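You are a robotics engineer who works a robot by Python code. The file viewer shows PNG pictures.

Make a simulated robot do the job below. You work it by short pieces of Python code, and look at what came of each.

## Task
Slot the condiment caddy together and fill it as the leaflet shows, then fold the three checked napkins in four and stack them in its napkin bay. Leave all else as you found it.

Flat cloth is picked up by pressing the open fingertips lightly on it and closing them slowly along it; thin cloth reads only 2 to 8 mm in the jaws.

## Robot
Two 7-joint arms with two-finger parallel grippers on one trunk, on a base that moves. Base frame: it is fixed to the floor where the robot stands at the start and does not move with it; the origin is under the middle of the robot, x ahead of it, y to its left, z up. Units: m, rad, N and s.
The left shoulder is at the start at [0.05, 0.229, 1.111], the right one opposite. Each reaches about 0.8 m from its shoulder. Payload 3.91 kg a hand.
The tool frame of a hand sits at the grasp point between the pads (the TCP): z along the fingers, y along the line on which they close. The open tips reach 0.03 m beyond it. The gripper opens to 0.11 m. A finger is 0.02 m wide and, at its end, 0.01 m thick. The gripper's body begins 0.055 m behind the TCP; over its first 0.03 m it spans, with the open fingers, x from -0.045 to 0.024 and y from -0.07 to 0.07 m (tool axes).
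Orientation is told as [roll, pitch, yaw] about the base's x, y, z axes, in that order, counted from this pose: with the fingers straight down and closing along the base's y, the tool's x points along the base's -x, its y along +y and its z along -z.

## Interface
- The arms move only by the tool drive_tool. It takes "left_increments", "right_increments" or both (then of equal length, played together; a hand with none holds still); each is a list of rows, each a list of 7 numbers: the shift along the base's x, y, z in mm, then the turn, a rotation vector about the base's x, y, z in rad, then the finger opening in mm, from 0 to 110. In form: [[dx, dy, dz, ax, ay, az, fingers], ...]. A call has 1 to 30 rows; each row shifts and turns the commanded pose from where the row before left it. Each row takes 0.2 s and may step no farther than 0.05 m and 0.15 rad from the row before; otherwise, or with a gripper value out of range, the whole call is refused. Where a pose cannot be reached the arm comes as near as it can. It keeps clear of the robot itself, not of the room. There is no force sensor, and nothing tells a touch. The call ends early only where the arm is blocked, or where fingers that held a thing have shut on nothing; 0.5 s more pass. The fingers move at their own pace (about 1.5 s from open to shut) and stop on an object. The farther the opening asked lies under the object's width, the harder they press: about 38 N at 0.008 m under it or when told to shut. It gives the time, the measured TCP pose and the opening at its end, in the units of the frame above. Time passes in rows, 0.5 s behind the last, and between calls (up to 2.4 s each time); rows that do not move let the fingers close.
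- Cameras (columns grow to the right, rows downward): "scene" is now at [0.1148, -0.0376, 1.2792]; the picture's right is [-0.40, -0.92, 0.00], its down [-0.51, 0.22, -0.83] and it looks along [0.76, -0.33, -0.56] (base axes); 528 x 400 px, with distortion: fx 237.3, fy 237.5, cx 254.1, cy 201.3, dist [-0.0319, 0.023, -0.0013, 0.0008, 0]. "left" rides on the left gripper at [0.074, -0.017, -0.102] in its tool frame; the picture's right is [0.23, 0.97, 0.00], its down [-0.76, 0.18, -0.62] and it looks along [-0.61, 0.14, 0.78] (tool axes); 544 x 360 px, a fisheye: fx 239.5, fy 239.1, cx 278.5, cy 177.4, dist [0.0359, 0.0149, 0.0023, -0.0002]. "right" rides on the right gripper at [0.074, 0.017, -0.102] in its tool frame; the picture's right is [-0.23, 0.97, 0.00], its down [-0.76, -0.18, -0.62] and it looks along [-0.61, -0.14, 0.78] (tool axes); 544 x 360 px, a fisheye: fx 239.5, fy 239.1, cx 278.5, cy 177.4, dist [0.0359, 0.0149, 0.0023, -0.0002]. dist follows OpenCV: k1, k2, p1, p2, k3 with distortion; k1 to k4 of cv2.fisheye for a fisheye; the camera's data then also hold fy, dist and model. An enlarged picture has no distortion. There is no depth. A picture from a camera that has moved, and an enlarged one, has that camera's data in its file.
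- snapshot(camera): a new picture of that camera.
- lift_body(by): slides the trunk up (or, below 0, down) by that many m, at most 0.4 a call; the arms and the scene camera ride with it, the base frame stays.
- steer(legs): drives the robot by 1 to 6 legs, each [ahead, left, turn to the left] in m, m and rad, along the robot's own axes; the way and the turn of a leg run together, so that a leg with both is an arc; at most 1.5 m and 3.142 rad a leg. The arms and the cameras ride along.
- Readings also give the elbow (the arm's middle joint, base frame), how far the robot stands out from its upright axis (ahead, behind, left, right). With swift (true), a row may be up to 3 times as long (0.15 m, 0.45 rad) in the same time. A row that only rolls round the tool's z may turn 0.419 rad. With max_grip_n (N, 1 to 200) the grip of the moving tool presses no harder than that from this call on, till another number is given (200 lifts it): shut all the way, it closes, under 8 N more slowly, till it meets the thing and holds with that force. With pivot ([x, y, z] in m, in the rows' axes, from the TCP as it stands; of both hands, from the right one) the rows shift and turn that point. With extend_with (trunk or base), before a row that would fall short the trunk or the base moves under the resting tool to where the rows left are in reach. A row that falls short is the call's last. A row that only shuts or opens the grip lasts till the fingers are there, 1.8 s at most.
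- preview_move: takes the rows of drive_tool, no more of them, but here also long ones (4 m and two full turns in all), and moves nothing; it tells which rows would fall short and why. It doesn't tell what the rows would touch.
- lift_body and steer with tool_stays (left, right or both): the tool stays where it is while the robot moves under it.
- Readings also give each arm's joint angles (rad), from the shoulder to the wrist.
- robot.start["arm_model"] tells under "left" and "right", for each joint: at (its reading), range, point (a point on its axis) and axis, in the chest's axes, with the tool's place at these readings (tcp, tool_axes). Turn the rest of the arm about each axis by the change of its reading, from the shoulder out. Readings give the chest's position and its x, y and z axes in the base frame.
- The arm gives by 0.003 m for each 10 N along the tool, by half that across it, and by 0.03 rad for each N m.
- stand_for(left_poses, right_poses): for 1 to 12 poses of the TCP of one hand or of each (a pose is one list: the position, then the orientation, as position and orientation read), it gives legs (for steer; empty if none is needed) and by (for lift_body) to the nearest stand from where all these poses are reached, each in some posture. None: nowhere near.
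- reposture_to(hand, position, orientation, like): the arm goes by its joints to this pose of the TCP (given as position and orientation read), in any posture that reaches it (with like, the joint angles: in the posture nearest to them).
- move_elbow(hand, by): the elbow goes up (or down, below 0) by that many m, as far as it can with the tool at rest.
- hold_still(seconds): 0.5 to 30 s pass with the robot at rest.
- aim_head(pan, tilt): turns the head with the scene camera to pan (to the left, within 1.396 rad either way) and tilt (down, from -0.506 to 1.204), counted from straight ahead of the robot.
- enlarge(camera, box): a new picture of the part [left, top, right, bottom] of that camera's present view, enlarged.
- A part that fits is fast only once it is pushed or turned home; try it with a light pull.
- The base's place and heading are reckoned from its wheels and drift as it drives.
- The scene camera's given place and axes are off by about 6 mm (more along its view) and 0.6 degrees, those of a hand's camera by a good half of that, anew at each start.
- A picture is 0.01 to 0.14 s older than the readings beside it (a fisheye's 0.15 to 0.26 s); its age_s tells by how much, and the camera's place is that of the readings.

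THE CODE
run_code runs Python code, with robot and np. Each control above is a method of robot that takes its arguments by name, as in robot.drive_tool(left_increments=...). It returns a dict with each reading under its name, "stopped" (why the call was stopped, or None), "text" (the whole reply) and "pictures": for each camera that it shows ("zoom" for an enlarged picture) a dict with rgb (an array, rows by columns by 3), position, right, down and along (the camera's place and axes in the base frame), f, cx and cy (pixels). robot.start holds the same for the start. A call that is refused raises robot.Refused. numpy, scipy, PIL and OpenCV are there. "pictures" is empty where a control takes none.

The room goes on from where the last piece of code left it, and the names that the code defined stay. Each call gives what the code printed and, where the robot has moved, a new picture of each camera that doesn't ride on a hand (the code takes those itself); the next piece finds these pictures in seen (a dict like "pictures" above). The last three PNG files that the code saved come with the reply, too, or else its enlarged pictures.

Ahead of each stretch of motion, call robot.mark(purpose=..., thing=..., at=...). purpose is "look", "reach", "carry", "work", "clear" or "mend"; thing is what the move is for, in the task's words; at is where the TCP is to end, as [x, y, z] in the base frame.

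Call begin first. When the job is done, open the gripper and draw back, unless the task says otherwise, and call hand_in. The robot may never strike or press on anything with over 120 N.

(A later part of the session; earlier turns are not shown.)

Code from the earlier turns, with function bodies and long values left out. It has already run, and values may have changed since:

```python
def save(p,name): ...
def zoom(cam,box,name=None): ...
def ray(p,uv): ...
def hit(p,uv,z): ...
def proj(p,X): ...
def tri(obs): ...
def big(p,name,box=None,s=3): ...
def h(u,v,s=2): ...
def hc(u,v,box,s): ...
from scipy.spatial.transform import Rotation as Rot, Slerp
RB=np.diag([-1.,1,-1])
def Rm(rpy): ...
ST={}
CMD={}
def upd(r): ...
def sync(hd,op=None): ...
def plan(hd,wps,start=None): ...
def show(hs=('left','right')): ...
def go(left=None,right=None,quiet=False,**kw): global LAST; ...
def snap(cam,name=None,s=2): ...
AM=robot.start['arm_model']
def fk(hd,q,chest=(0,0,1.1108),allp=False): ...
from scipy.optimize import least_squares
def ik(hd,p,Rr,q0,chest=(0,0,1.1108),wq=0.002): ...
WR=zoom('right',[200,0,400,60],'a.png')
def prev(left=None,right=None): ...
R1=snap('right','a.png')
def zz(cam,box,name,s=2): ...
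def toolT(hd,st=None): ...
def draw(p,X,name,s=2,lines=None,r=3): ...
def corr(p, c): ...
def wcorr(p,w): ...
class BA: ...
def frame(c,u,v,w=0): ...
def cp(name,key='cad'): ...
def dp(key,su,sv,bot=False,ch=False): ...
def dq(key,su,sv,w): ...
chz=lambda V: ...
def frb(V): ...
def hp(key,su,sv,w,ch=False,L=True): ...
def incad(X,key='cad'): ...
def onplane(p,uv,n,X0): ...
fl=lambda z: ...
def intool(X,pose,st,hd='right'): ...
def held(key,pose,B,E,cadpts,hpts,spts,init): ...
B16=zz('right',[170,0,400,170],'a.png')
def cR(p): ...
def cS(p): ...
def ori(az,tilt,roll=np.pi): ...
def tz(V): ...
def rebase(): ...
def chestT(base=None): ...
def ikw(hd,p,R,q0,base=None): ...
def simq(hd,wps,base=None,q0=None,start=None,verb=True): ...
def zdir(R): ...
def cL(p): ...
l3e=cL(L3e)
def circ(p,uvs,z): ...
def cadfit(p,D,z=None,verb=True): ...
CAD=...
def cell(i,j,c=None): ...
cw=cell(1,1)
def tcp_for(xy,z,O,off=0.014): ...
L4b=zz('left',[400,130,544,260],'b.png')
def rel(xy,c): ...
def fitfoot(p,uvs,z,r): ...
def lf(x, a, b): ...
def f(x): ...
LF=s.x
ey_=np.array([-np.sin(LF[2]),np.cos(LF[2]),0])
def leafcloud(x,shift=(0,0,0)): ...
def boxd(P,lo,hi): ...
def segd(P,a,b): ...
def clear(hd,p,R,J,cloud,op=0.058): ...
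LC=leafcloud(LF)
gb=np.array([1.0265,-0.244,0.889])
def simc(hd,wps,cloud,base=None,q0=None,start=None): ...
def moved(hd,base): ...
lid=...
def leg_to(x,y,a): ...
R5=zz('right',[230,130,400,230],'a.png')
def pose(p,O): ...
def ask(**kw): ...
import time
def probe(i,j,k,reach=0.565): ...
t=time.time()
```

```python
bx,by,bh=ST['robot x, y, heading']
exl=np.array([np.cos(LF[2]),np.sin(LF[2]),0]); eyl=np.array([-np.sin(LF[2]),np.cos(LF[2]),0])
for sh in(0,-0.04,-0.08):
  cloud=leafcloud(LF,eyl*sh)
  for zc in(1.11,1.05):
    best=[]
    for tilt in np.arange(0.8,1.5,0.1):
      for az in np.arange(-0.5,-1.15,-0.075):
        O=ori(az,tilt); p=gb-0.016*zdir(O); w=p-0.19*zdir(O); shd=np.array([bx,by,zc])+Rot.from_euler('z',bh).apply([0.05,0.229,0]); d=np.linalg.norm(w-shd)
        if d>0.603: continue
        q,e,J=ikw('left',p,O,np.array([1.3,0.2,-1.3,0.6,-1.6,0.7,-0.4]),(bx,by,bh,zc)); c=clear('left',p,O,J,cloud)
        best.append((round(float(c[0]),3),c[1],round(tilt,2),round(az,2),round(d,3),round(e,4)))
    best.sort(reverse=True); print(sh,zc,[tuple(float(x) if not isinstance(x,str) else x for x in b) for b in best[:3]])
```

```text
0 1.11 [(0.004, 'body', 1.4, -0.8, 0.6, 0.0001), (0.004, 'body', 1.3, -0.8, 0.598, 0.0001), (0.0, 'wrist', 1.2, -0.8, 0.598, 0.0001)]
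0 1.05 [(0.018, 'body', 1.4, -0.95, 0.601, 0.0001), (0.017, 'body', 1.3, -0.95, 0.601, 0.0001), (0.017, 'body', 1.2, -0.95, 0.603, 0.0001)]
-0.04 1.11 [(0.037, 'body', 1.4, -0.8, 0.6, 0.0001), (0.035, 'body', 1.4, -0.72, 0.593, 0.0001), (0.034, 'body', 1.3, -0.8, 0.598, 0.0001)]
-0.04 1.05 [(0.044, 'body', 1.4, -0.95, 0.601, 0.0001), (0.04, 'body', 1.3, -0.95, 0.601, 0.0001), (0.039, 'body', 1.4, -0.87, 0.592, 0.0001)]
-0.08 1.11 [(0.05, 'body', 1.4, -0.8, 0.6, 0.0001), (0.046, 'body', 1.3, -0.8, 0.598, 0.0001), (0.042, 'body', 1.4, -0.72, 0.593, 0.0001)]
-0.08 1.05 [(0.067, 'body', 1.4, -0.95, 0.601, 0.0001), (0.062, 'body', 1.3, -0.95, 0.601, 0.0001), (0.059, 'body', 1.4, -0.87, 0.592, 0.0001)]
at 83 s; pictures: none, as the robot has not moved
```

```python
SB=(bx,by,bh,1.05); TB=1.22; Ob=ori(-0.93,TB); gwb=gb-0.016*zdir(Ob); hdir=np.array([np.cos(-0.93),np.sin(-0.93),0])
def jarcloud(xy,z0=0.803): return np.array([[xy[0]+r*np.cos(a),xy[1]+r*np.sin(a),z0+z] for a in np.linspace(0,6.28,20) for r,z in[(.025,.03),(.025,.066),(.019,.078),(.019,.09),(.019,.1),(0.01,.1)]])
cadc=np.array([frame(CAD,u,v) for u in np.linspace(-.107,.107,22) for v in np.linspace(-.073,.275,35)])
CL=np.r_[LC,lid,jarcloud(cw),cadc,jarcloud((0.767,0.174),0.797),jarcloud((1.031,0.195),0.797)]
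st=[CMD['left'][0]+[0,0,-0.06],CMD['left'][1],56]
win=[dict(p=[0.80,-0.09,0.99],o=ori(-0.6,1.0)),dict(p=[0.94,-0.05,0.95],o=ori(-0.65,1.15)),dict(p=[0.995,-0.10,0.915],o=ori(-0.85,TB)),dict(p=gwb-0.06*hdir+[0.006,0.003,0.006],o=Ob)]
Opb=ori(-2.9,TB); cb=frame(CAD,0.0675,-0.036)
wout=[dict(p=gwb+[0,0.004,0.016]),dict(p=gwb+[-0.01,0.09,0.025]),dict(p=[0.985,-0.07,0.94],o=ori(-0.85,TB)),dict(p=[0.91,-0.04,0.985],o=ori(-0.8,TB)),dict(p=[0.77,-0.09,1.01]),dict(p=[0.64,-0.24,1.02],o=ori(-1.6,TB)),dict(p=tcp_for(cb,1.015,ori(-2.4,TB),.016),o=ori(-2.4,TB)),dict(p=tcp_for(cb,0.975,Opb,.016),o=Opb),dict(p=tcp_for(cb,0.897,Opb,.016))]
simc('left',win+[dict(p=gwb)]+wout,CL,SB,start=st,q0=ikw('left',st[0],st[1],np.array(ST['left_joint angles']),SB)[0])
```

```text
[ 0.8  -0.09  0.99] [ 1.57  0.92 -1.43  2.1  -2.19  0.93  0.85] 0.0 elb [0.56 0.28 1.05] wr [0.67 0.   1.09] 0.0 upper
[ 0.94 -0.05  0.95] [ 1.47  0.83 -1.5   1.54 -1.94  0.44  0.33] 0.0 elb [0.58 0.25 1.03] wr [0.8  0.06 1.03] -0.002 upper
[ 0.995 -0.1    0.915] [ 1.25  0.53 -1.18  1.06 -1.31  0.5  -0.65] 0.0 elb [0.61 0.18 0.97] wr [0.88 0.03 0.98] 0.036 upper
[ 0.988 -0.181  0.9  ] [ 1.25  0.35 -1.2   0.96 -1.32  0.48 -0.69] 0.0 elb [0.63 0.12 0.96] wr [ 0.88 -0.04  0.97] 0.013 body
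[ 1.018 -0.232  0.894] [ 1.3   0.06 -1.08  0.52 -1.22  0.55 -0.98] 0.0 elb [0.64 0.03 0.98] wr [ 0.91 -0.09  0.96] 0.016 body
[ 1.018 -0.228  0.91 ] [ 1.32  0.09 -1.11  0.57 -1.24  0.56 -0.91] 0.0 elb [0.64 0.04 0.98] wr [ 0.91 -0.08  0.98] 0.021 body
[ 1.008 -0.142  0.919] [ 1.27  0.36 -1.11  0.86 -1.24  0.6  -0.84] 0.0 elb [0.63 0.13 0.97] wr [0.9  0.   0.98] 0.022 body
[ 0.985 -0.07   0.94 ] [ 1.27  0.62 -1.17  1.16 -1.31  0.54 -0.61] 0.0 elb [0.6  0.2  0.98] wr [0.87 0.06 1.01] 0.051 fore
[ 0.91  -0.04   0.985] [ 1.34  0.92 -1.25  1.62 -1.6   0.5  -0.11] 0.0 elb [0.55 0.28 1.01] wr [0.79 0.09 1.05] -0.003 upper
[ 0.77 -0.09  1.01] [ 1.28  1.05 -1.14  2.21 -2.19  0.7   0.64] 0.0 elb [0.52 0.3  1.01] wr [0.65 0.04 1.08] -0.028 upper
[ 0.64 -0.24  1.02] [ 1.32  0.69 -1.17  2.12 -1.41  0.67 -0.21] 0.0 elb [0.6  0.22 1.  ] wr [ 0.65 -0.06  1.09] -0.025 upper
[ 0.574 -0.38   1.02 ] [ 1.3  -0.02 -1.11  1.42 -0.93  1.25 -0.97] 0.0 elb [0.63 0.01 0.97] wr [ 0.71 -0.26  1.09] 0.072 upper
[ 0.577 -0.387  0.98 ] [ 1.35 -0.34 -1.13  0.8  -0.83  1.83 -1.45] 0.0 elb [ 0.61 -0.09  1.  ] wr [ 0.75 -0.34  1.05] 0.06 fing
[ 0.577 -0.387  0.902] [ 1.23 -0.35 -1.22  0.74 -0.91  1.82 -1.6 ] 0.0 elb [ 0.6  -0.09  0.96] wr [ 0.75 -0.34  0.97] 0.002 fing
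at 83 s; pictures: none, as the robot has not moved
```

```python
def ik_elbow(hd,p,R,q0,ez,base=None):
    c,a=chestT(base); Rz=Rot.from_euler('z',a); pl=Rz.inv().apply(np.array(p)-c); Rt=(Rz.inv()*R).as_matrix()@RB
    lo,hi=np.array(AM[hd]['range']).T
    def f(q):
        x,T,P,A=fk(hd,q,(0,0,0),True); return np.r_[x-pl,0.3*Rot.from_matrix(T@Rt.T).as_rotvec(),0.3*(P[3][2]+c[2]-ez),0.0005*(q-q0)]
    return least_squares(f,np.clip(q0,lo+.03,hi-.03),bounds=(lo+.02,hi-.02)).x
q1=ik_elbow('left',CMD['left'][0],CMD['left'][1],np.array(ST['left_joint angles']),1.25); print(q1)
Opb=ori(-2.8,TB); cb=frame(CAD,0.0675,-0.037)
wout=[dict(p=gwb+[0,0.004,0.016]),dict(p=gwb+[-0.01,0.09,0.025]),dict(p=[0.985,-0.07,0.94],o=ori(-0.85,TB)),dict(p=[0.91,-0.05,0.985],o=ori(-0.8,TB)),dict(p=[0.79,-0.11,1.01]),dict(p=[0.64,-0.26,1.02],o=ori(-1.6,TB)),dict(p=tcp_for(cb,1.015,ori(-2.4,TB),.016),o=ori(-2.4,TB)),dict(p=tcp_for(cb,0.975,Opb,.016),o=Opb),dict(p=tcp_for(cb,0.897,Opb,.016))]
simc('left',win+[dict(p=gwb)]+wout,CL,SB,start=st,q0=q1)
```

```text
[ 2.2565  0.7791 -2.0592  2.4125 -2.002   0.7543  1.1731]
[ 0.8  -0.09  0.99] [ 2.14  0.85 -2.09  2.1  -2.2   0.63  1.16] 0.0 elb [0.54 0.26 1.16] wr [0.67 0.   1.09] 0.065 fing
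[ 0.94 -0.05  0.95] [ 1.95  0.72 -2.21  1.54 -2.22  0.11  1.  ] 0.0 elb [0.58 0.23 1.13] wr [0.8  0.06 1.03] 0.034 fing
[ 0.995 -0.1    0.915] [ 1.82  0.41 -2.39  1.06 -2.27 -0.35  1.15] 0.0 elb [0.63 0.15 1.11] wr [0.88 0.03 0.98] 0.06 body
[ 0.988 -0.181  0.9  ] [ 1.75  0.25 -2.36  0.96 -2.26 -0.35  1.17] 0.0 elb [0.64 0.1  1.09] wr [ 0.88 -0.04  0.97] 0.013 body
[ 1.018 -0.232  0.894] [ 1.63 -0.02 -2.51  0.52 -2.32 -0.48  1.46] 0.0 elb [0.64 0.02 1.05] wr [ 0.91 -0.09  0.96] 0.016 body
[ 1.018 -0.228  0.91 ] [ 1.67 -0.   -2.52  0.57 -2.32 -0.48  1.47] 0.0 elb [0.64 0.02 1.07] wr [ 0.91 -0.08  0.98] 0.021 body
[ 1.008 -0.142  0.919] [ 1.78  0.25 -2.46  0.86 -2.31 -0.48  1.3 ] 0.0 elb [0.64 0.1  1.1 ] wr [0.9  0.   0.98] 0.022 body
[ 0.985 -0.07   0.94 ] [ 1.91  0.49 -2.44  1.16 -2.3  -0.38  1.19] 0.0 elb [0.61 0.17 1.13] wr [0.87 0.06 1.01] 0.051 body
[ 0.91  -0.05   0.985] [ 2.11  0.76 -2.37  1.62 -2.3  -0.1   1.09] 0.0 elb [0.56 0.24 1.16] wr [0.79 0.08 1.05] 0.058 fing
[ 0.79 -0.11  1.01] [ 2.03  0.94 -2.02  2.12 -2.5   0.4   1.23] 0.0 elb [0.53 0.28 1.13] wr [0.67 0.02 1.08] 0.042 fing
[ 0.64 -0.26  1.02] [ 2.2   0.54 -2.15  2.09 -2.43 -0.22  1.17] 0.0 elb [0.57 0.19 1.2 ] wr [ 0.65 -0.08  1.09] 0.06 upper
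[ 0.574 -0.381  1.02 ] [ 2.09 -0.06 -2.12  1.42 -2.67 -1.05  1.29] 0.0 elb [0.61 0.   1.19] wr [ 0.71 -0.26  1.09] 0.092 box
[ 0.577 -0.386  0.98 ] [ 1.89 -0.31 -2.17  0.95 -2.82 -1.56  1.23] 0.0 elb [ 0.61 -0.07  1.13] wr [ 0.75 -0.33  1.05] 0.061 fing
[ 0.577 -0.386  0.902] [ 1.75 -0.36 -2.28  0.89 -2.84 -1.52  1.11] 0.0 elb [ 0.61 -0.09  1.09] wr [ 0.75 -0.33  0.97] 0.0 fing
at 83 s; pictures: none, as the robot has not moved
```

```python
SB=(bx,by,bh,1.06); st=[CMD['left'][0]+[0,0,-0.05],CMD['left'][1],56]
q1=ik_elbow('left',CMD['left'][0],CMD['left'][1],np.array(ST['left_joint angles']),1.185); print(q1)
win=[dict(p=[0.82,-0.10,0.99],o=ori(-0.6,0.95)),dict(p=[0.95,-0.06,0.95],o=ori(-0.75,1.1)),dict(p=[0.998,-0.10,0.915],o=ori(-0.9,TB)),dict(p=gwb-0.06*hdir+[0.008,0.003,0.006],o=Ob)]
wout=[dict(p=gwb+[0,0.004,0.016]),dict(p=gwb+[-0.01,0.09,0.025]),dict(p=[0.985,-0.07,0.94],o=ori(-0.95,TB)),dict(p=[0.915,-0.06,1.0],o=ori(-1.0,TB)),dict(p=[0.79,-0.12,1.03],o=ori(-1.2,TB)),dict(p=[0.65,-0.27,1.03],o=ori(-1.75,TB)),dict(p=tcp_for(cb,1.015,ori(-2.4,TB),.016),o=ori(-2.4,TB)),dict(p=tcp_for(cb,0.975,Opb,.016),o=Opb),dict(p=tcp_for(cb,0.897,Opb,.016))]
simc('left',win+[dict(p=gwb)]+wout,CL,SB,start=st,q0=q1)
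```

```text
[ 1.9363  0.853  -1.7263  2.4125 -1.9981  0.9706  1.0432]
[ 0.82 -0.1   0.99] [ 1.84  0.85 -1.76  1.99 -2.11  0.79  0.92] 0.0 elb [0.57 0.26 1.12] wr [ 0.69 -0.01  1.1 ] 0.045 fing
[ 0.95 -0.06  0.95] [ 1.58  0.76 -1.66  1.41 -1.49  0.39 -0.07] 0.0 elb [0.59 0.24 1.06] wr [0.83 0.06 1.04] 0.024 fing
[ 0.998 -0.1    0.915] [ 1.27  0.5  -1.23  0.98 -1.1   0.53 -0.86] 0.0 elb [0.62 0.17 0.98] wr [0.89 0.04 0.98] 0.049 fore
[ 0.99  -0.181  0.9  ] [ 1.28  0.35 -1.31  0.93 -1.16  0.43 -0.78] 0.0 elb [0.63 0.12 0.98] wr [ 0.88 -0.04  0.97] 0.014 body
[ 1.018 -0.232  0.894] [ 1.31  0.05 -1.18  0.49 -1.08  0.53 -1.05] 0.0 elb [0.64 0.03 0.99] wr [ 0.91 -0.09  0.96] 0.016 body
[ 1.018 -0.228  0.91 ] [ 1.33  0.09 -1.21  0.55 -1.1   0.53 -0.97] 0.0 elb [0.64 0.04 0.99] wr [ 0.91 -0.08  0.98] 0.021 body
[ 1.008 -0.142  0.919] [ 1.3   0.37 -1.22  0.85 -1.1   0.55 -0.9 ] 0.0 elb [0.63 0.13 0.99] wr [0.9  0.   0.98] 0.022 body
[ 0.985 -0.07   0.94 ] [ 1.28  0.6  -1.19  1.05 -1.06  0.62 -0.89] 0.0 elb [0.61 0.2  0.99] wr [0.88 0.08 1.01] 0.053 body
[ 0.915 -0.06   1.   ] [ 1.38  0.83 -1.26  1.45 -1.14  0.6  -0.62] 0.0 elb [0.57 0.26 1.02] wr [0.82 0.09 1.07] 0.015 upper
[ 0.79 -0.12  1.03] [ 1.45  0.95 -1.31  1.89 -1.23  0.57 -0.37] 0.0 elb [0.55 0.28 1.04] wr [0.73 0.05 1.1 ] -0.009 upper
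[ 0.65 -0.27  1.03] [ 1.42  0.58 -1.28  1.93 -1.09  0.68 -0.54] 0.0 elb [0.62 0.19 1.03] wr [ 0.68 -0.09  1.1 ] -0.002 upper
[ 0.574 -0.381  1.02 ] [ 1.36  0.01 -1.22  1.42 -0.83  1.18 -1.05] 0.0 elb [0.64 0.02 1.  ] wr [ 0.71 -0.26  1.09] 0.092 box
[ 0.577 -0.386  0.98 ] [ 1.35 -0.24 -1.24  0.94 -0.75  1.66 -1.42] 0.0 elb [ 0.62 -0.06  1.  ] wr [ 0.75 -0.33  1.05] 0.061 fing
[ 0.577 -0.386  0.902] [ 1.23 -0.25 -1.32  0.88 -0.82  1.65 -1.56] 0.0 elb [ 0.61 -0.06  0.97] wr [ 0.75 -0.33  0.97] 0.0 fing
at 83 s; pictures: none, as the robot has not moved
```

```python
win0=[dict(p=[0.82,-0.10,1.02],o=ori(-0.6,0.92)),dict(p=[0.945,-0.05,0.99],o=ori(-0.7,1.08)),dict(p=[0.998,-0.085,0.965],o=ori(-0.88,TB),g=54)]
simc('left',win0,CL); prev(left=win0)
robot.mark(purpose='reach',thing='the black pepper jar',at=list(gwb))
go(left=win0)
r=robot.lift_body(by=-0.05); upd(r); rebase(); print(r['stopped']); show(['left'])
L11=snap('left','a.png'); L11a=zz('left',[200,60,420,220],'b.png')
```

```text
[ 0.82 -0.1   1.02] [ 1.55  0.84 -1.47  1.98 -2.15  0.94  0.8 ] 0.0 elb [0.57 0.26 1.11] wr [ 0.7  -0.01  1.14] 0.044 upper
[ 0.945 -0.05   0.99 ] [ 1.43  0.79 -1.46  1.46 -1.74  0.5   0.09] 0.0 elb [0.58 0.25 1.08] wr [0.82 0.06 1.08] 0.031 fing
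[ 0.998 -0.085  0.965] [ 1.2   0.51 -1.09  1.   -1.26  0.58 -0.8 ] 0.0 elb [0.61 0.17 1.02] wr [0.88 0.05 1.03] 0.054 upper
every row is in reach
left [ 0.9979 -0.0844  0.9644] [0.002 1.223 2.262] open 0.053 q [1.236, 0.525, -1.164, 0.998, -1.159, 0.545, -0.843] elb [0.611, 0.1771, 1.026]
t 86.1 base [0.2685, -0.1664, -0.079] chest [0.268, -0.1659, 1.11]
None
left [ 0.9981 -0.0848  0.9156] [-0.005  1.224  2.256] open 0.053 q [1.244, 0.527, -1.18, 1.002, -1.152, 0.536, -0.84] elb [0.6112, 0.178, 0.9791]
t 87.3 base [0.2684, -0.1664, -0.079] chest [0.2682, -0.166, 1.06]
at 87 s; pictures: scene, a.png, b.png
```

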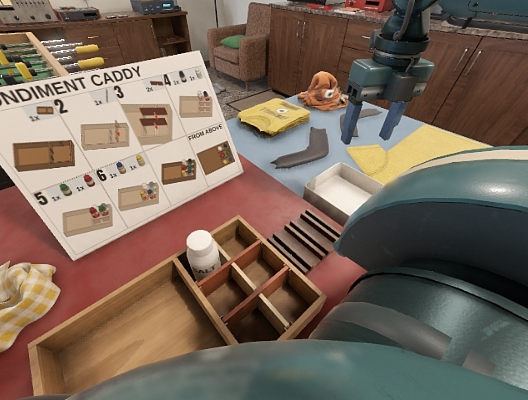

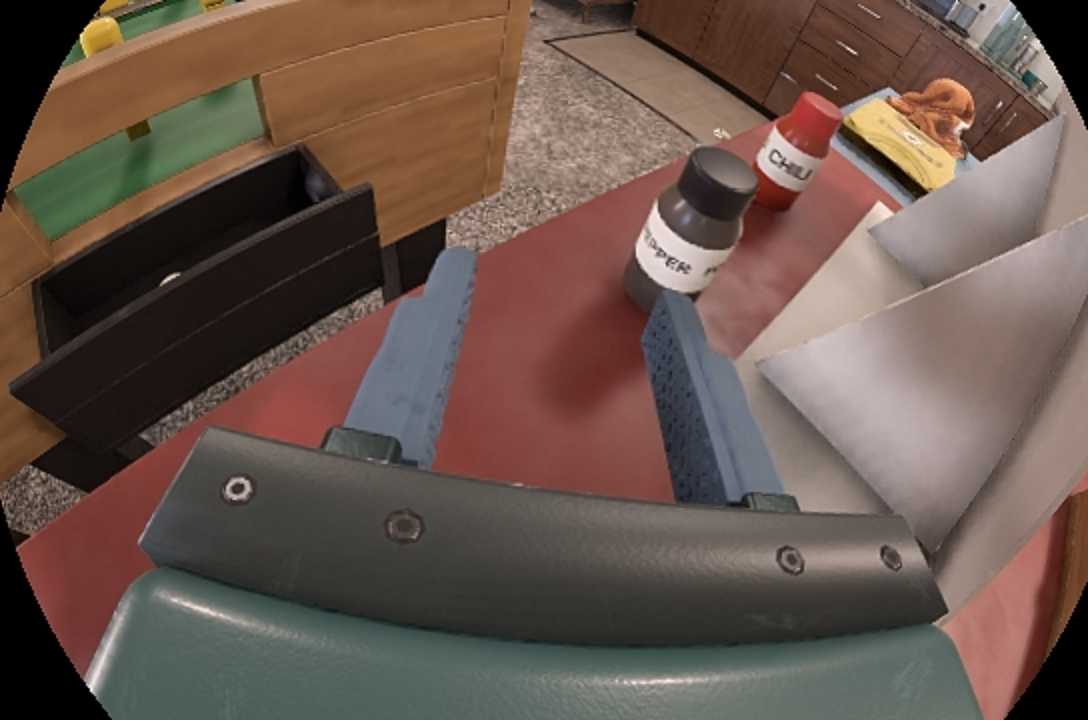

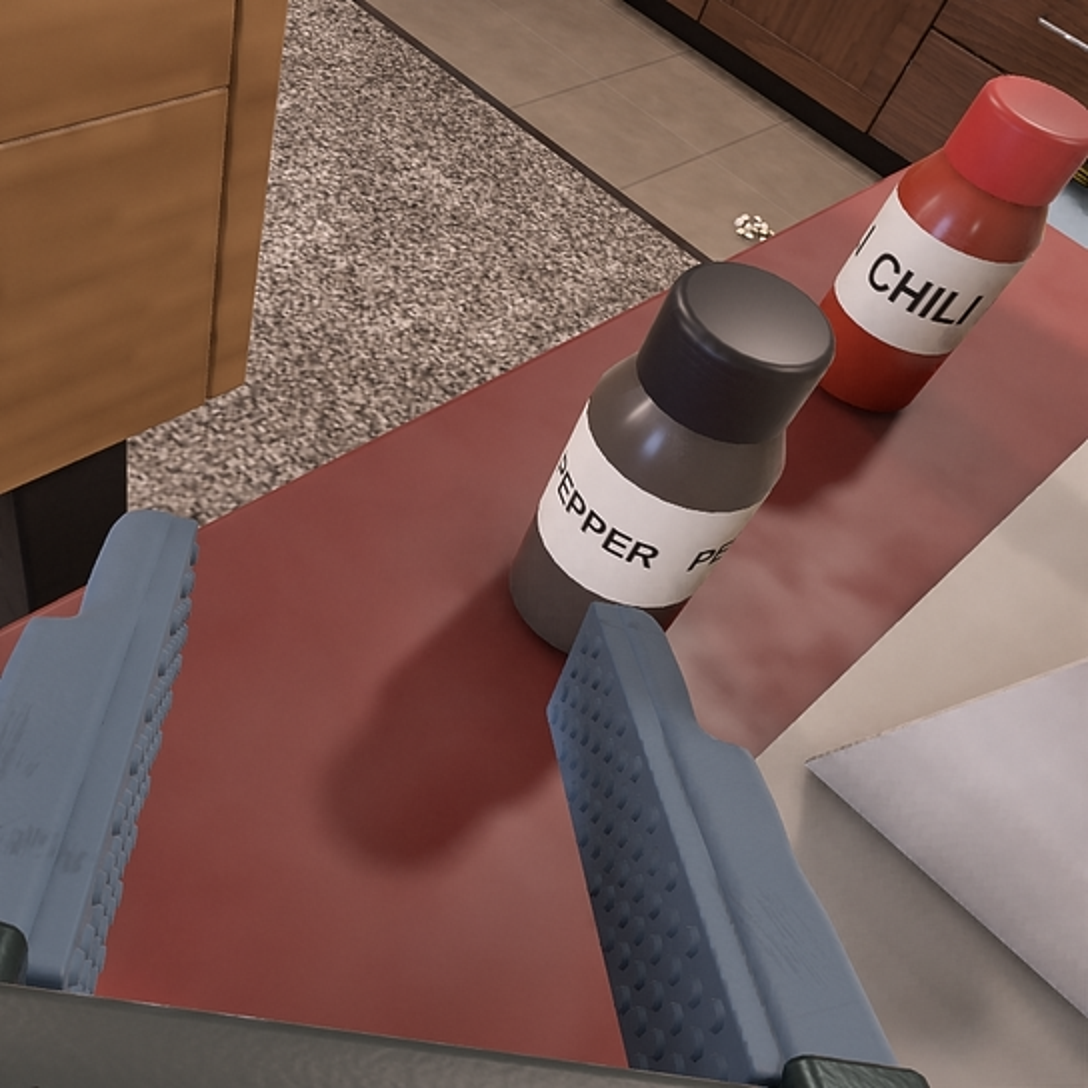

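```python
l11=cL(L11a)
for z in(0.892,0.896,0.900): print(z,circ(l11,[(725,262),(780,276),(835,345),(810,378),(750,368),(690,325),(678,285)],z-0.001),circ(l11,[(1010,75),(1060,90),(1080,140),(1030,130),(990,100)],z-0.001))
print(tri([(l11,h(757,322)),(cL(L4b),h(628,484)),(l3e,h(347,543))]))
print('red',tri([(l11,h(1043,112)),(l3e,h(878,571))]))
print('foot',fitfoot(l11,[(510,580),(520,612),(545,640),(565,653)],0.80,0.0245),'gusset',hit(l11,h(806,765),0.803))
print(onplane(cL(L11),h(1085,217),ey_,hit(l11,h(806,765),0.803)))
```

```text
0.892 (array([ 1.0285, -0.2508]), np.float64(0.039623609981028936)) (array([ 1.0341, -0.4464]), np.float64(0.04057322893220839))
0.896 (array([ 1.0266, -0.2436]), np.float64(0.03834165849476411)) (array([ 1.0321, -0.4328]), np.float64(0.03926055421240078))
0.9 (array([ 1.0248, -0.2363]), np.float64(0.037059707008574375)) (array([ 1.0301, -0.4192]), np.float64(0.03794787949262988))
(array([ 1.0257, -0.2454,  0.8929]), [0.0009, 0.0011, 0.0008])
red (array([ 1.0291, -0.4385,  0.8918]), [0.0021, 0.0021])
foot (array([ 1.026 , -0.2421]), np.float64(0.00012130100477292932)) gusset [ 0.9488 -0.2427  0.803 ]
[ 0.8958 -0.2391  0.9881]
at 87 s; pictures: none, as the robot has not moved
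```

```python
gb=np.array([1.0262,-0.2438,0.8875]); gwb=gb-0.016*zdir(Ob)
w2=[dict(p=gwb-0.075*hdir+[0.022,0.0,0.008],o=Ob,v=25,g=58),dict(p=gwb-0.045*hdir+[0.002,0,0.003],v=15),dict(p=gwb,v=12)]
simc('left',w2,CL); prev(left=w2)
go(left=w2)
L12=zz('left',[200,70,370,190],'a.png'); L12f=snap('left','b.png')
```

```text
[ 0.994 -0.172  0.901] [ 1.26  0.34 -1.23  0.9  -1.19  0.48 -0.81] 0.0 elb [0.63 0.12 0.98] wr [ 0.89 -0.03  0.97] 0.023 body
[ 0.992 -0.196  0.896] [ 1.27  0.29 -1.26  0.88 -1.21  0.45 -0.78] 0.0 elb [0.63 0.11 0.97] wr [ 0.89 -0.05  0.96] 0.012 body
[ 1.017 -0.232  0.893] [ 1.3   0.05 -1.13  0.49 -1.12  0.54 -1.04] 0.0 elb [0.64 0.03 0.98] wr [ 0.91 -0.09  0.96] 0.015 body
every row is in reach
left [ 1.0169 -0.2314  0.8919] [0.005 1.213 2.219] open 0.0581 q [1.297, 0.042, -1.127, 0.48, -1.134, 0.543, -1.037] elb [0.6359, 0.0301, 0.9841]
t 89.7 base [0.2685, -0.1664, -0.079] chest [0.2682, -0.1659, 1.0601]
at 90 s; pictures: scene, a.png, b.png
```

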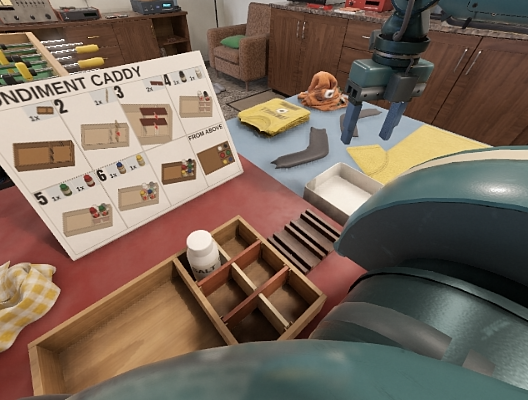

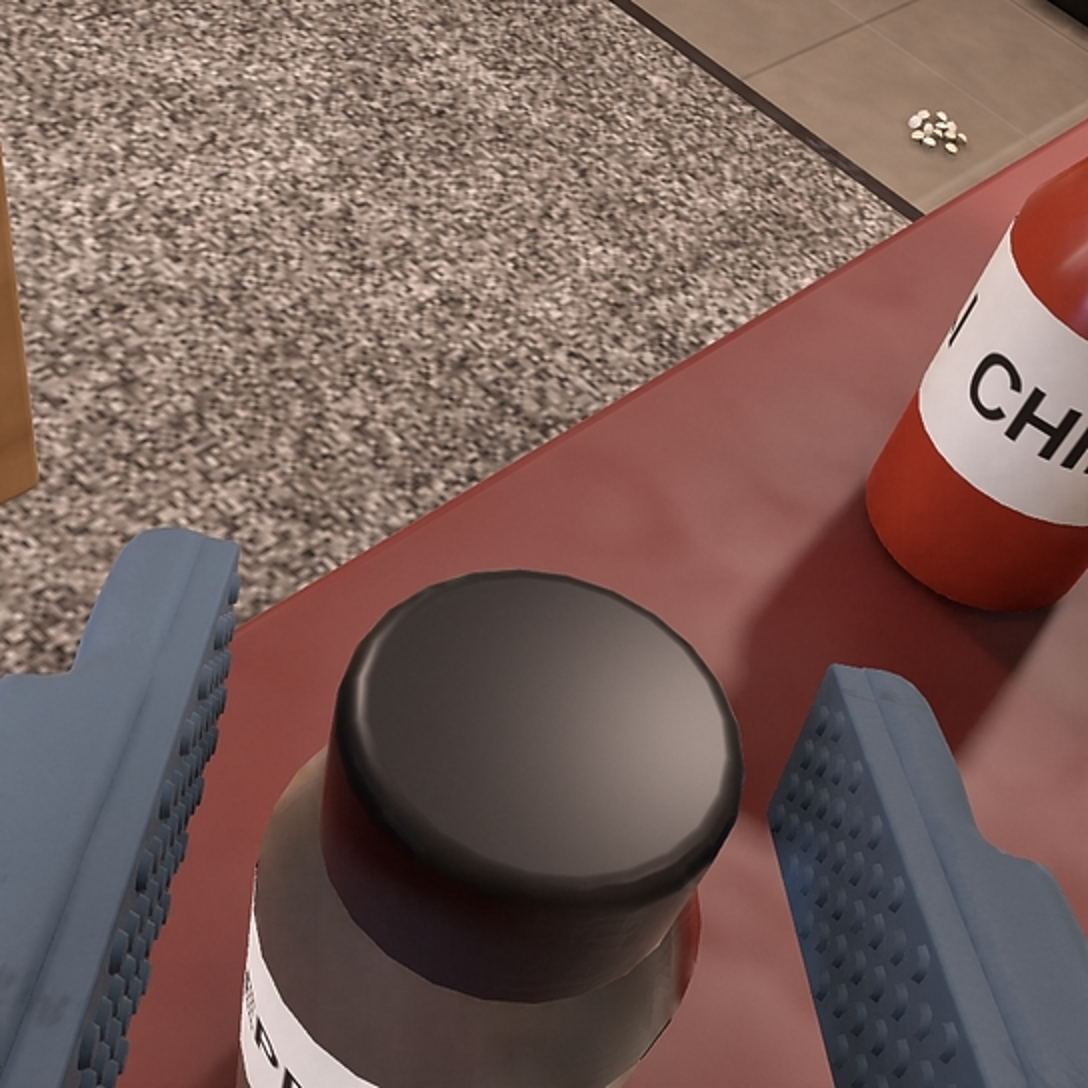

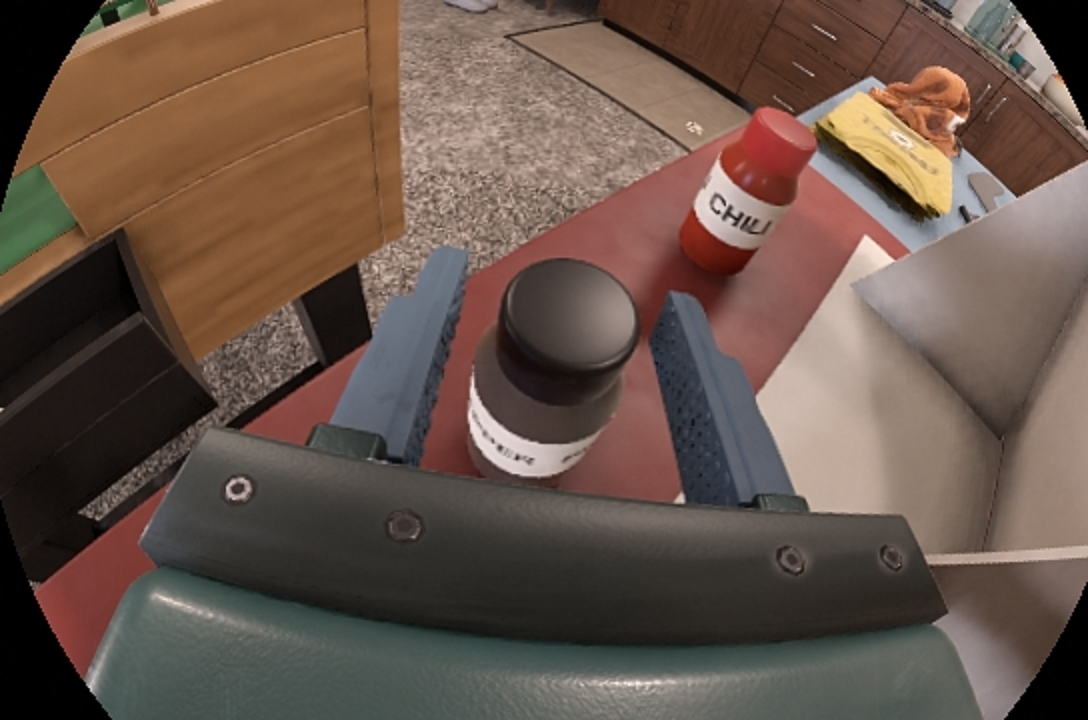

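```python
cc,d=circ(cL(L12),[(520,570),(400,603),(338,710),(400,830),(580,903),(700,860),(743,770),(670,625)],0.893); print(cc,d)
go(left=[dict(g=0,n=1)],max_grip_n=25)
assert ST['left_opening']>0.033
robot.mark(purpose='carry',thing='the black pepper jar',at=list(tcp_for(cb,0.897,Opb,.016)))
go(left=[dict(p=gwb+[0,0.003,0.015],v=10),dict(p=gwb+[-0.008,0.08,0.025],v=25),dict(p=[0.995,-0.08,0.925],v=30)])
r=robot.lift_body(by=0.05); upd(r); rebase(); show(['left'])
wout=[dict(p=[0.915,-0.06,1.02],o=ori(-1.0,TB)),dict(p=[0.79,-0.13,1.05],o=ori(-1.2,TB)),dict(p=[0.65,-0.27,1.04],o=ori(-1.75,TB)),dict(p=tcp_for(cb,1.02,ori(-2.4,TB),.016),o=ori(-2.4,TB)),dict(p=tcp_for(cb,0.975,Opb,.016),o=Opb),dict(p=tcp_for(cb,0.897,Opb,.016))]
simc('left',wout,CL); prev(left=wout)
L13=zz('left',[200,70,370,190],'a.png')
```

```text
[ 1.0248 -0.2439] 0.03682312644188483
left [ 1.0171 -0.2315  0.892 ] [0.    1.213 2.213] open 0.0376 q [1.297, 0.042, -1.127, 0.48, -1.134, 0.543, -1.038] elb [0.6359, 0.0301, 0.9841]
t 91.0 base [0.2685, -0.1664, -0.079] chest [0.2683, -0.166, 1.0601]
left [ 0.995  -0.0802  0.9232] [0.    1.215 2.213] open 0.0376 q [1.243, 0.527, -1.129, 0.979, -1.133, 0.625, -0.895] elb [0.611, 0.1781, 0.979]
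t 93.3 base [0.2685, -0.1664, -0.079] chest [0.2684, -0.1662, 1.0601]
left [ 0.9953 -0.0798  0.9733] [0.    1.215 2.213] open 0.0376 q [1.25, 0.531, -1.14, 0.981, -1.126, 0.621, -0.894] elb [0.6111, 0.1791, 1.03]
t 94.5 base [0.2685, -0.1664, -0.079] chest [0.2684, -0.166, 1.1093]
[ 0.915 -0.06   1.02 ] [ 1.27  0.82 -1.19  1.45 -1.18  0.59 -0.66] 0.0 elb [0.57 0.25 1.05] wr [0.82 0.09 1.09] 0.019 upper
[ 0.79 -0.13  1.05] [ 1.35  0.92 -1.27  1.89 -1.32  0.54 -0.36] 0.0 elb [0.55 0.28 1.07] wr [0.73 0.04 1.12] 0.006 upper
[ 0.65 -0.27  1.04] [ 1.3   0.58 -1.27  1.94 -1.17  0.67 -0.59] 0.0 elb [0.61 0.19 1.04] wr [ 0.68 -0.09  1.11] 0.012 upper
[ 0.574 -0.381  1.025] [ 1.25  0.02 -1.23  1.42 -0.9   1.18 -1.1 ] 0.0 elb [0.63 0.02 1.02] wr [ 0.71 -0.26  1.09] 0.097 box
[ 0.577 -0.386  0.98 ] [ 1.26 -0.25 -1.26  0.91 -0.82  1.66 -1.49] 0.0 elb [ 0.61 -0.06  1.02] wr [ 0.75 -0.33  1.05] 0.061 fing
[ 0.577 -0.386  0.902] [ 1.15 -0.28 -1.34  0.78 -0.89  1.67 -1.66] 0.0 elb [ 0.6  -0.07  0.99] wr [ 0.75 -0.33  0.97] 0.0 fing
every row is in reach
at 94 s; pictures: scene, a.png
```

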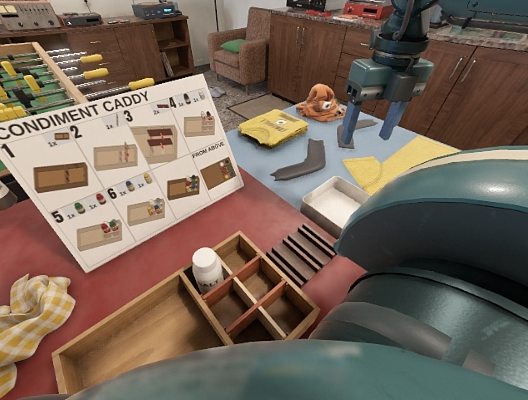

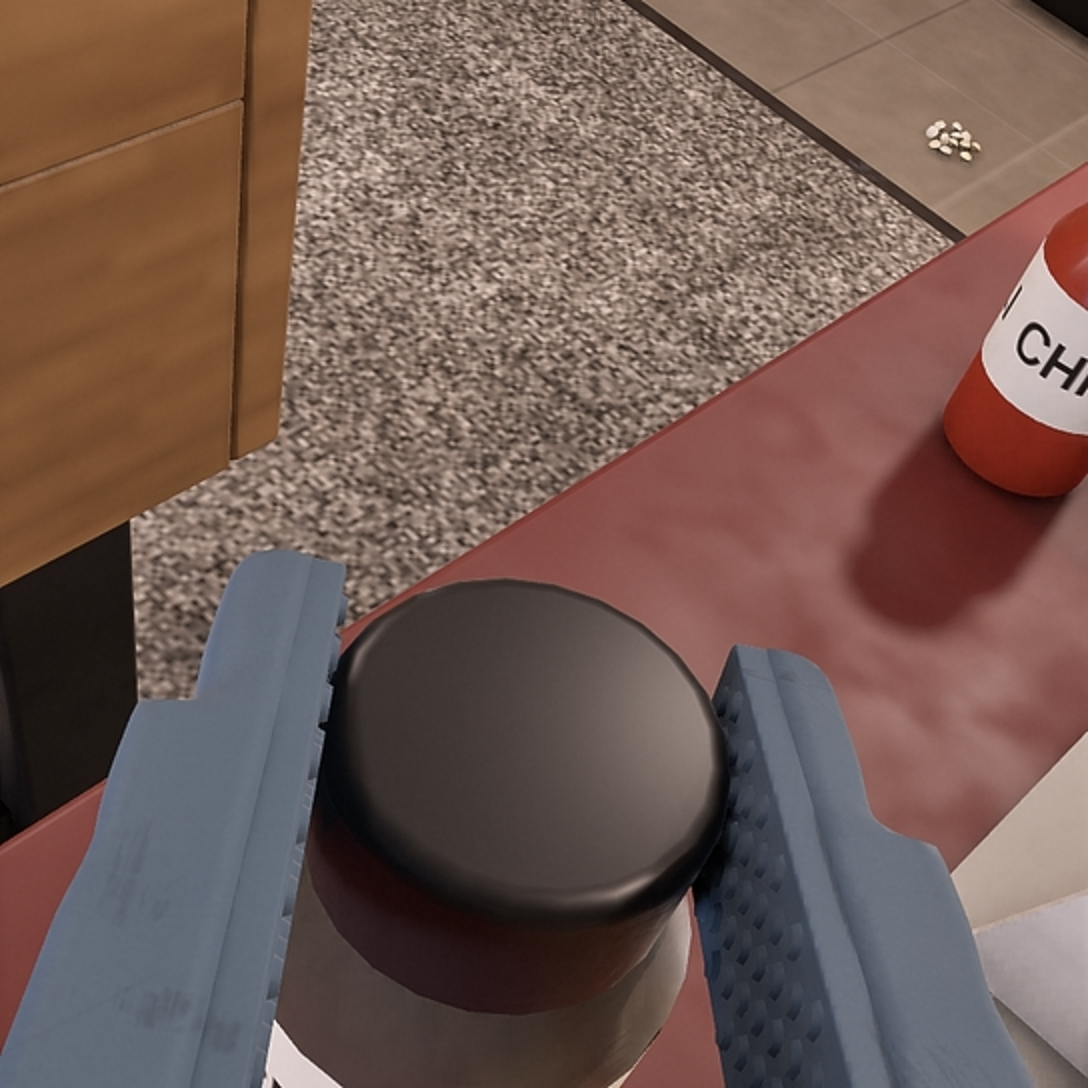

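```python
r=robot.move_elbow(hand='left',by=0.06); upd(r); show(['left'])
wout=[dict(p=[0.915,-0.06,1.03],o=ori(-1.0,TB)),dict(p=[0.79,-0.14,1.08],o=ori(-1.25,TB)),dict(p=[0.65,-0.27,1.06],o=ori(-1.75,TB)),dict(p=tcp_for(cb,1.02,ori(-2.4,TB),.016),o=ori(-2.4,TB)),dict(p=tcp_for(cb,0.972,Opb,.016),o=Opb),dict(p=tcp_for(cb,0.897,Opb,.016))]
simc('left',wout,CL); prev(left=wout)
```

```text
left [ 0.9955 -0.0799  0.9731] [-0.01   1.213  2.204] open 0.0376 q [1.491, 0.565, -1.667, 0.983, -0.485, 0.463, -1.18] elb [0.6181, 0.1859, 1.085]
t 95.9 base [0.2685, -0.1664, -0.079] chest [0.2684, -0.1659, 1.1086]
[ 0.915 -0.06   1.03 ] [ 1.69  0.84 -1.8   1.45 -0.54  0.39 -1.01] 0.0 elb [0.57 0.26 1.13] wr [0.82 0.09 1.1 ] 0.049 fing
[ 0.79 -0.14  1.08] [ 1.92  0.88 -1.9   1.84 -0.59  0.34 -0.84] 0.0 elb [0.55 0.27 1.18] wr [0.73 0.03 1.15] 0.05 fing
[ 0.65 -0.27  1.06] [ 1.75  0.6  -1.73  1.94 -0.54  0.42 -0.99] 0.0 elb [0.61 0.2  1.15] wr [ 0.68 -0.09  1.13] 0.088 upper
[ 0.574 -0.381  1.025] [ 1.53  0.06 -1.58  1.42 -0.45  1.   -1.35] 0.0 elb [0.65 0.03 1.1 ] wr [ 0.71 -0.26  1.09] 0.097 box
[ 0.577 -0.386  0.977] [ 1.44 -0.22 -1.6   0.91 -0.45  1.55 -1.65] 0.0 elb [ 0.62 -0.05  1.07] wr [ 0.75 -0.33  1.04] 0.059 fing
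[ 0.577 -0.386  0.902] [ 1.31 -0.27 -1.68  0.78 -0.51  1.56 -1.78] 0.0 elb [ 0.61 -0.07  1.03] wr [ 0.75 -0.33  0.97] 0.0 fing
every row is in reach
at 96 s; pictures: scene
```

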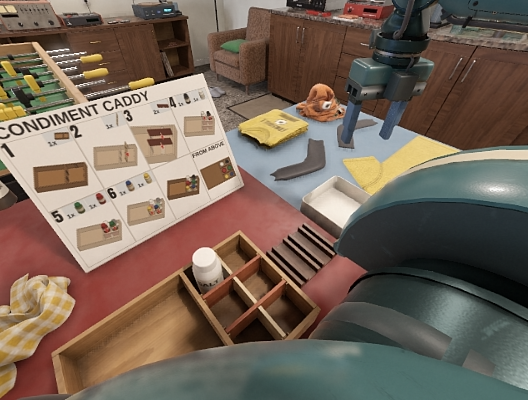

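```python
cbl=cb+[-0.002,-0.002,0]
wout[3]=dict(p=tcp_for(cbl,1.02,ori(-2.4,TB),.016),o=ori(-2.4,TB)); wout[4]=dict(p=tcp_for(cbl,0.965,Opb,.016),o=Opb,w=0.11)
go(left=wout[:5])
L14=zz('left',[170,70,400,230],'b.png')
S14=zz('scene',[150,190,320,318],'c.png')
```

```text
left [ 0.5748 -0.3895  0.9708] [0.001 1.222 0.344] open 0.0376 q [1.417, -0.239, -1.6, 0.892, -0.469, 1.553, -1.656] elb [0.6211, -0.0569, 1.065]
t 101.0 base [0.2685, -0.1664, -0.079] chest [0.2682, -0.166, 1.1105]
at 101 s; pictures: scene, b.png, c.png
```

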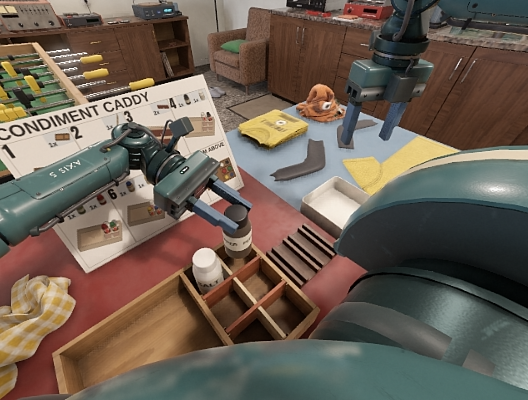

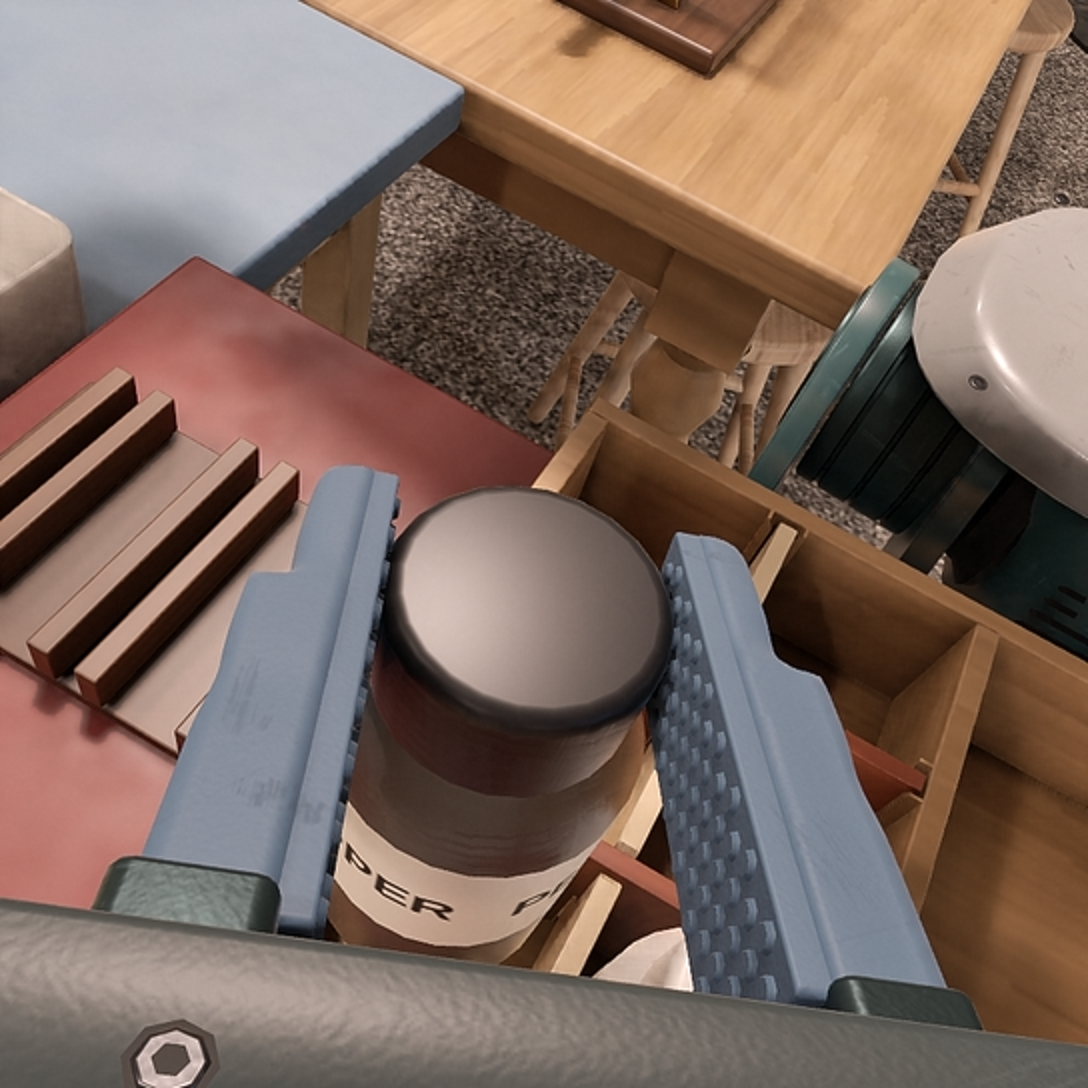

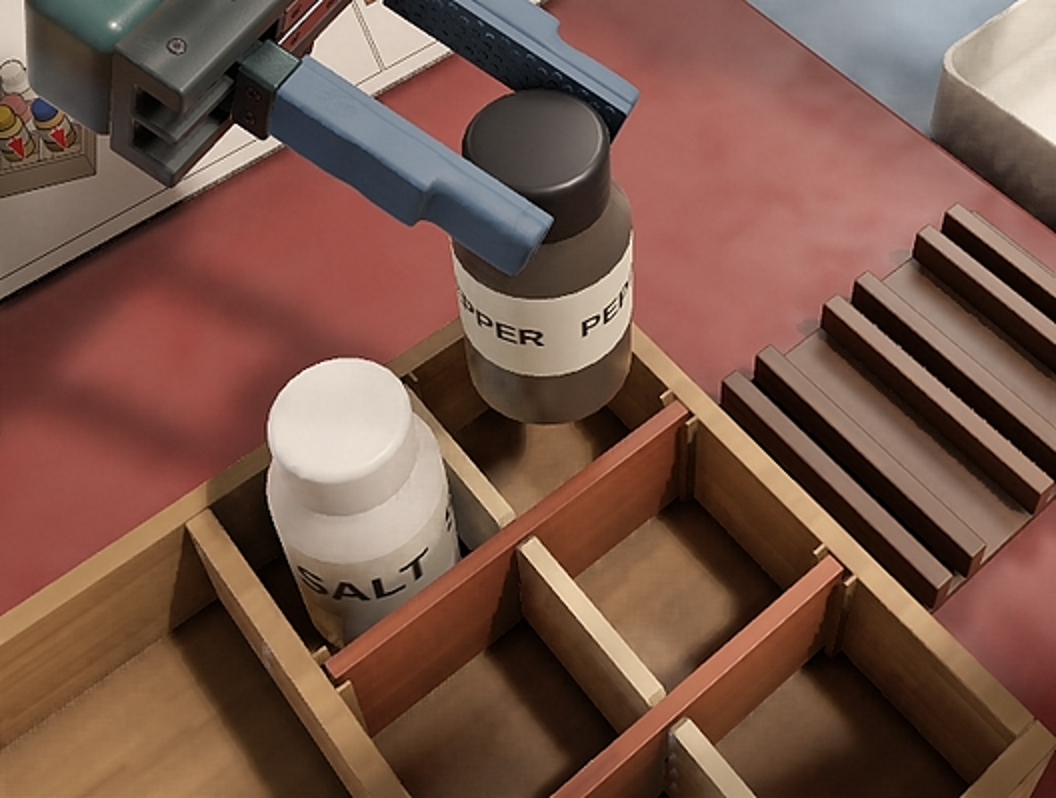

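```python
s14=cS(S14); l14=cL(L14)
cs=cadfit(s14,{'r1':(669,391),'r2':(694,418),'r3':(824,545),'r4':(856,578),'NRi':(1014,744)} | {'FMr':(209,507),'FMl':(186,524)} if False else {'r1':(669,391),'r2':(694,418),'r3':(824,545),'r4':(856,578),'FMr':(209,507),'FMl':(186,524),'fr':(411,372)},z=0.852)
for zb in(0.872,0.876,0.88):
    a,d=fitfoot(s14,[(470,375),(492,406),(550,423),(605,405),(630,368)],zb,0.0245); print(zb,'scene foot',a,rel(a,cs),d)
    a,d=circ(s14,[(462,145),(490,105),(540,89),(590,107),(609,145),(590,180),(535,194),(482,178)],zb+0.097); print('   scene cap',a,rel(a,cs),d)
print('white',rel(circ(s14,[(267,420),(295,375),(350,358),(400,378),(412,415),(380,465),(330,478),(280,460)],0.901)[0],cs))
cl=cadfit(l14,{'NRo':(600,398),'NRi':(607,423),'NMr':(976,624),'NMl':(998,634),'nr':(775,513),'nl':(810,534),'m4':(932,768),'m3':(925,799)})
a,d=circ(l14,[(520,488),(430,510),(386,590),(430,680),(550,727),(640,690),(673,620),(620,525)],ST['left_position'][2]+0.001); print('hand cap',a,rel(a,cl),d)
```

```text
cad [ 0.4978 -0.3498 -0.0686  0.8521] rms 0.5054746160860667
0.872 scene foot [ 0.5599 -0.3916] [ 64.8176 -37.4579] 0.0006473279394425442
   scene cap [ 0.5598 -0.3928] [ 64.7533 -38.6456] 0.03745484806603513
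0.876 scene foot [ 0.558  -0.3902] [ 62.845  -36.1606] 0.0004710692536877177
   scene cap [ 0.5569 -0.3906] [ 61.7433 -36.6018] 0.03692420445743496
0.88 scene foot [ 0.5561 -0.3888] [ 60.8738 -34.8643] 0.000356349186855124
   scene cap [ 0.554  -0.3883] [ 58.7334 -34.558 ] 0.036393560848814094
white [70.2509 29.6393]
cad [ 0.4932 -0.3521 -0.0728  0.8532] rms 0.8993305716087514
hand cap [ 0.5598 -0.3938] [ 69.4506 -36.6975] 0.03677863811148556
at 101 s; pictures: none, as the robot has not moved
```

```python
p1=CMD['left'][0]+[0.0005,0.001,0]
go(left=[dict(p=[p1[0],p1[1],0.915],v=14),dict(p=[p1[0],p1[1],0.902],v=5)])
S15=zz('scene',[150,190,320,318],'c.png')
```

```text
left [ 0.5756 -0.3876  0.9049] [-0.007  1.225  0.337] open 0.0376 q [1.314, -0.274, -1.682, 0.782, -0.501, 1.562, -1.785] elb [0.6099, -0.0662, 1.032]
t 102.7 base [0.2684, -0.1664, -0.079] chest [0.2682, -0.1656, 1.1091]
at 103 s; pictures: scene, c.png
```

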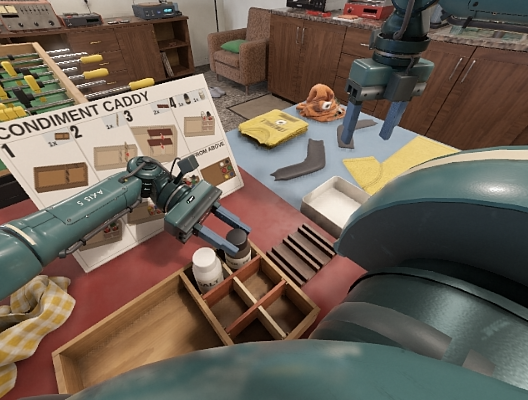

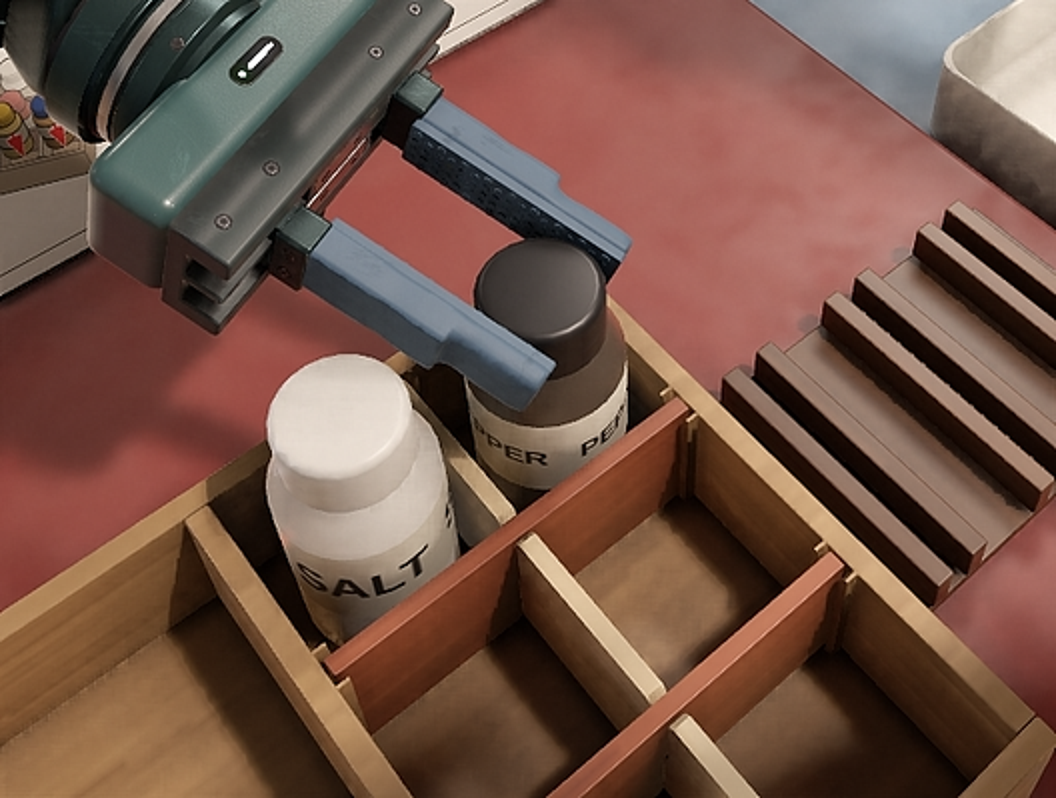

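```python
robot.mark(purpose='clear',thing='the black pepper jar',at=[0.58,-0.38,0.97])
go(left=[dict(d=[0,0,0.002],n=1),dict(g=47,n=1)],quiet=True)
TG=0.68; Og=ori(0.12,TG); gg=np.array([1.033,0.197,0.889]); gwg=gg-0.012*zdir(Og)
wl=[dict(d=[0.004,0.002,0.04],v=20),dict(p=[0.62,-0.31,1.03],o=ori(-2.0,1.0),g=58,w=0.145),dict(p=[0.76,-0.12,1.06],o=ori(-0.8,0.8),w=0.145),dict(p=[0.92,0.05,1.02],o=ori(-0.1,TG)),dict(p=gwg-0.075*zdir(Og)+[0.01,-0.005,0],o=Og)]
CL=np.r_[LC,lid,jarcloud(cw),jarcloud(cb),cadc,jarcloud((0.767,0.174),0.797)]
simc('left',wl+[dict(p=gwg)],CL); prev(left=wl+[dict(p=gwg)])
```

```text
[ 0.579 -0.385  0.944] [ 1.39 -0.24 -1.64  0.85 -0.47  1.56 -1.71] 0.0 elb [ 0.62 -0.06  1.05] wr [ 0.75 -0.33  1.01] 0.0 fing
[ 0.62 -0.31  1.03] [ 1.81  0.37 -1.77  1.78 -0.57  0.66 -1.01] 0.0 elb [0.63 0.13 1.17] wr [ 0.69 -0.16  1.13] 0.034 fing
[ 0.76 -0.12  1.06] [ 2.6   0.5  -2.55  2.06 -1.32  0.26  0.59] 0.0001 elb [0.5  0.19 1.34] wr [ 0.67 -0.02  1.19] 0.102 fing
[0.92 0.05 1.02] [ 2.3   0.58 -2.55  1.53 -1.43  0.62  0.83] 0.0 elb [0.56 0.2  1.27] wr [0.8  0.06 1.17] 0.087 fing
[0.989 0.185 0.957] [ 1.99  0.65 -2.48  1.07 -1.31  0.6   0.59] 0.0 elb [0.59 0.22 1.2 ] wr [0.87 0.17 1.1 ] 0.05 body
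[1.026 0.196 0.898] [ 1.7   0.55 -2.33  0.69 -1.16  0.59  0.33] 0.0 elb [0.62 0.19 1.13] wr [0.91 0.18 1.05] 0.038 body
every row is in reach
at 103 s; pictures: scene
```

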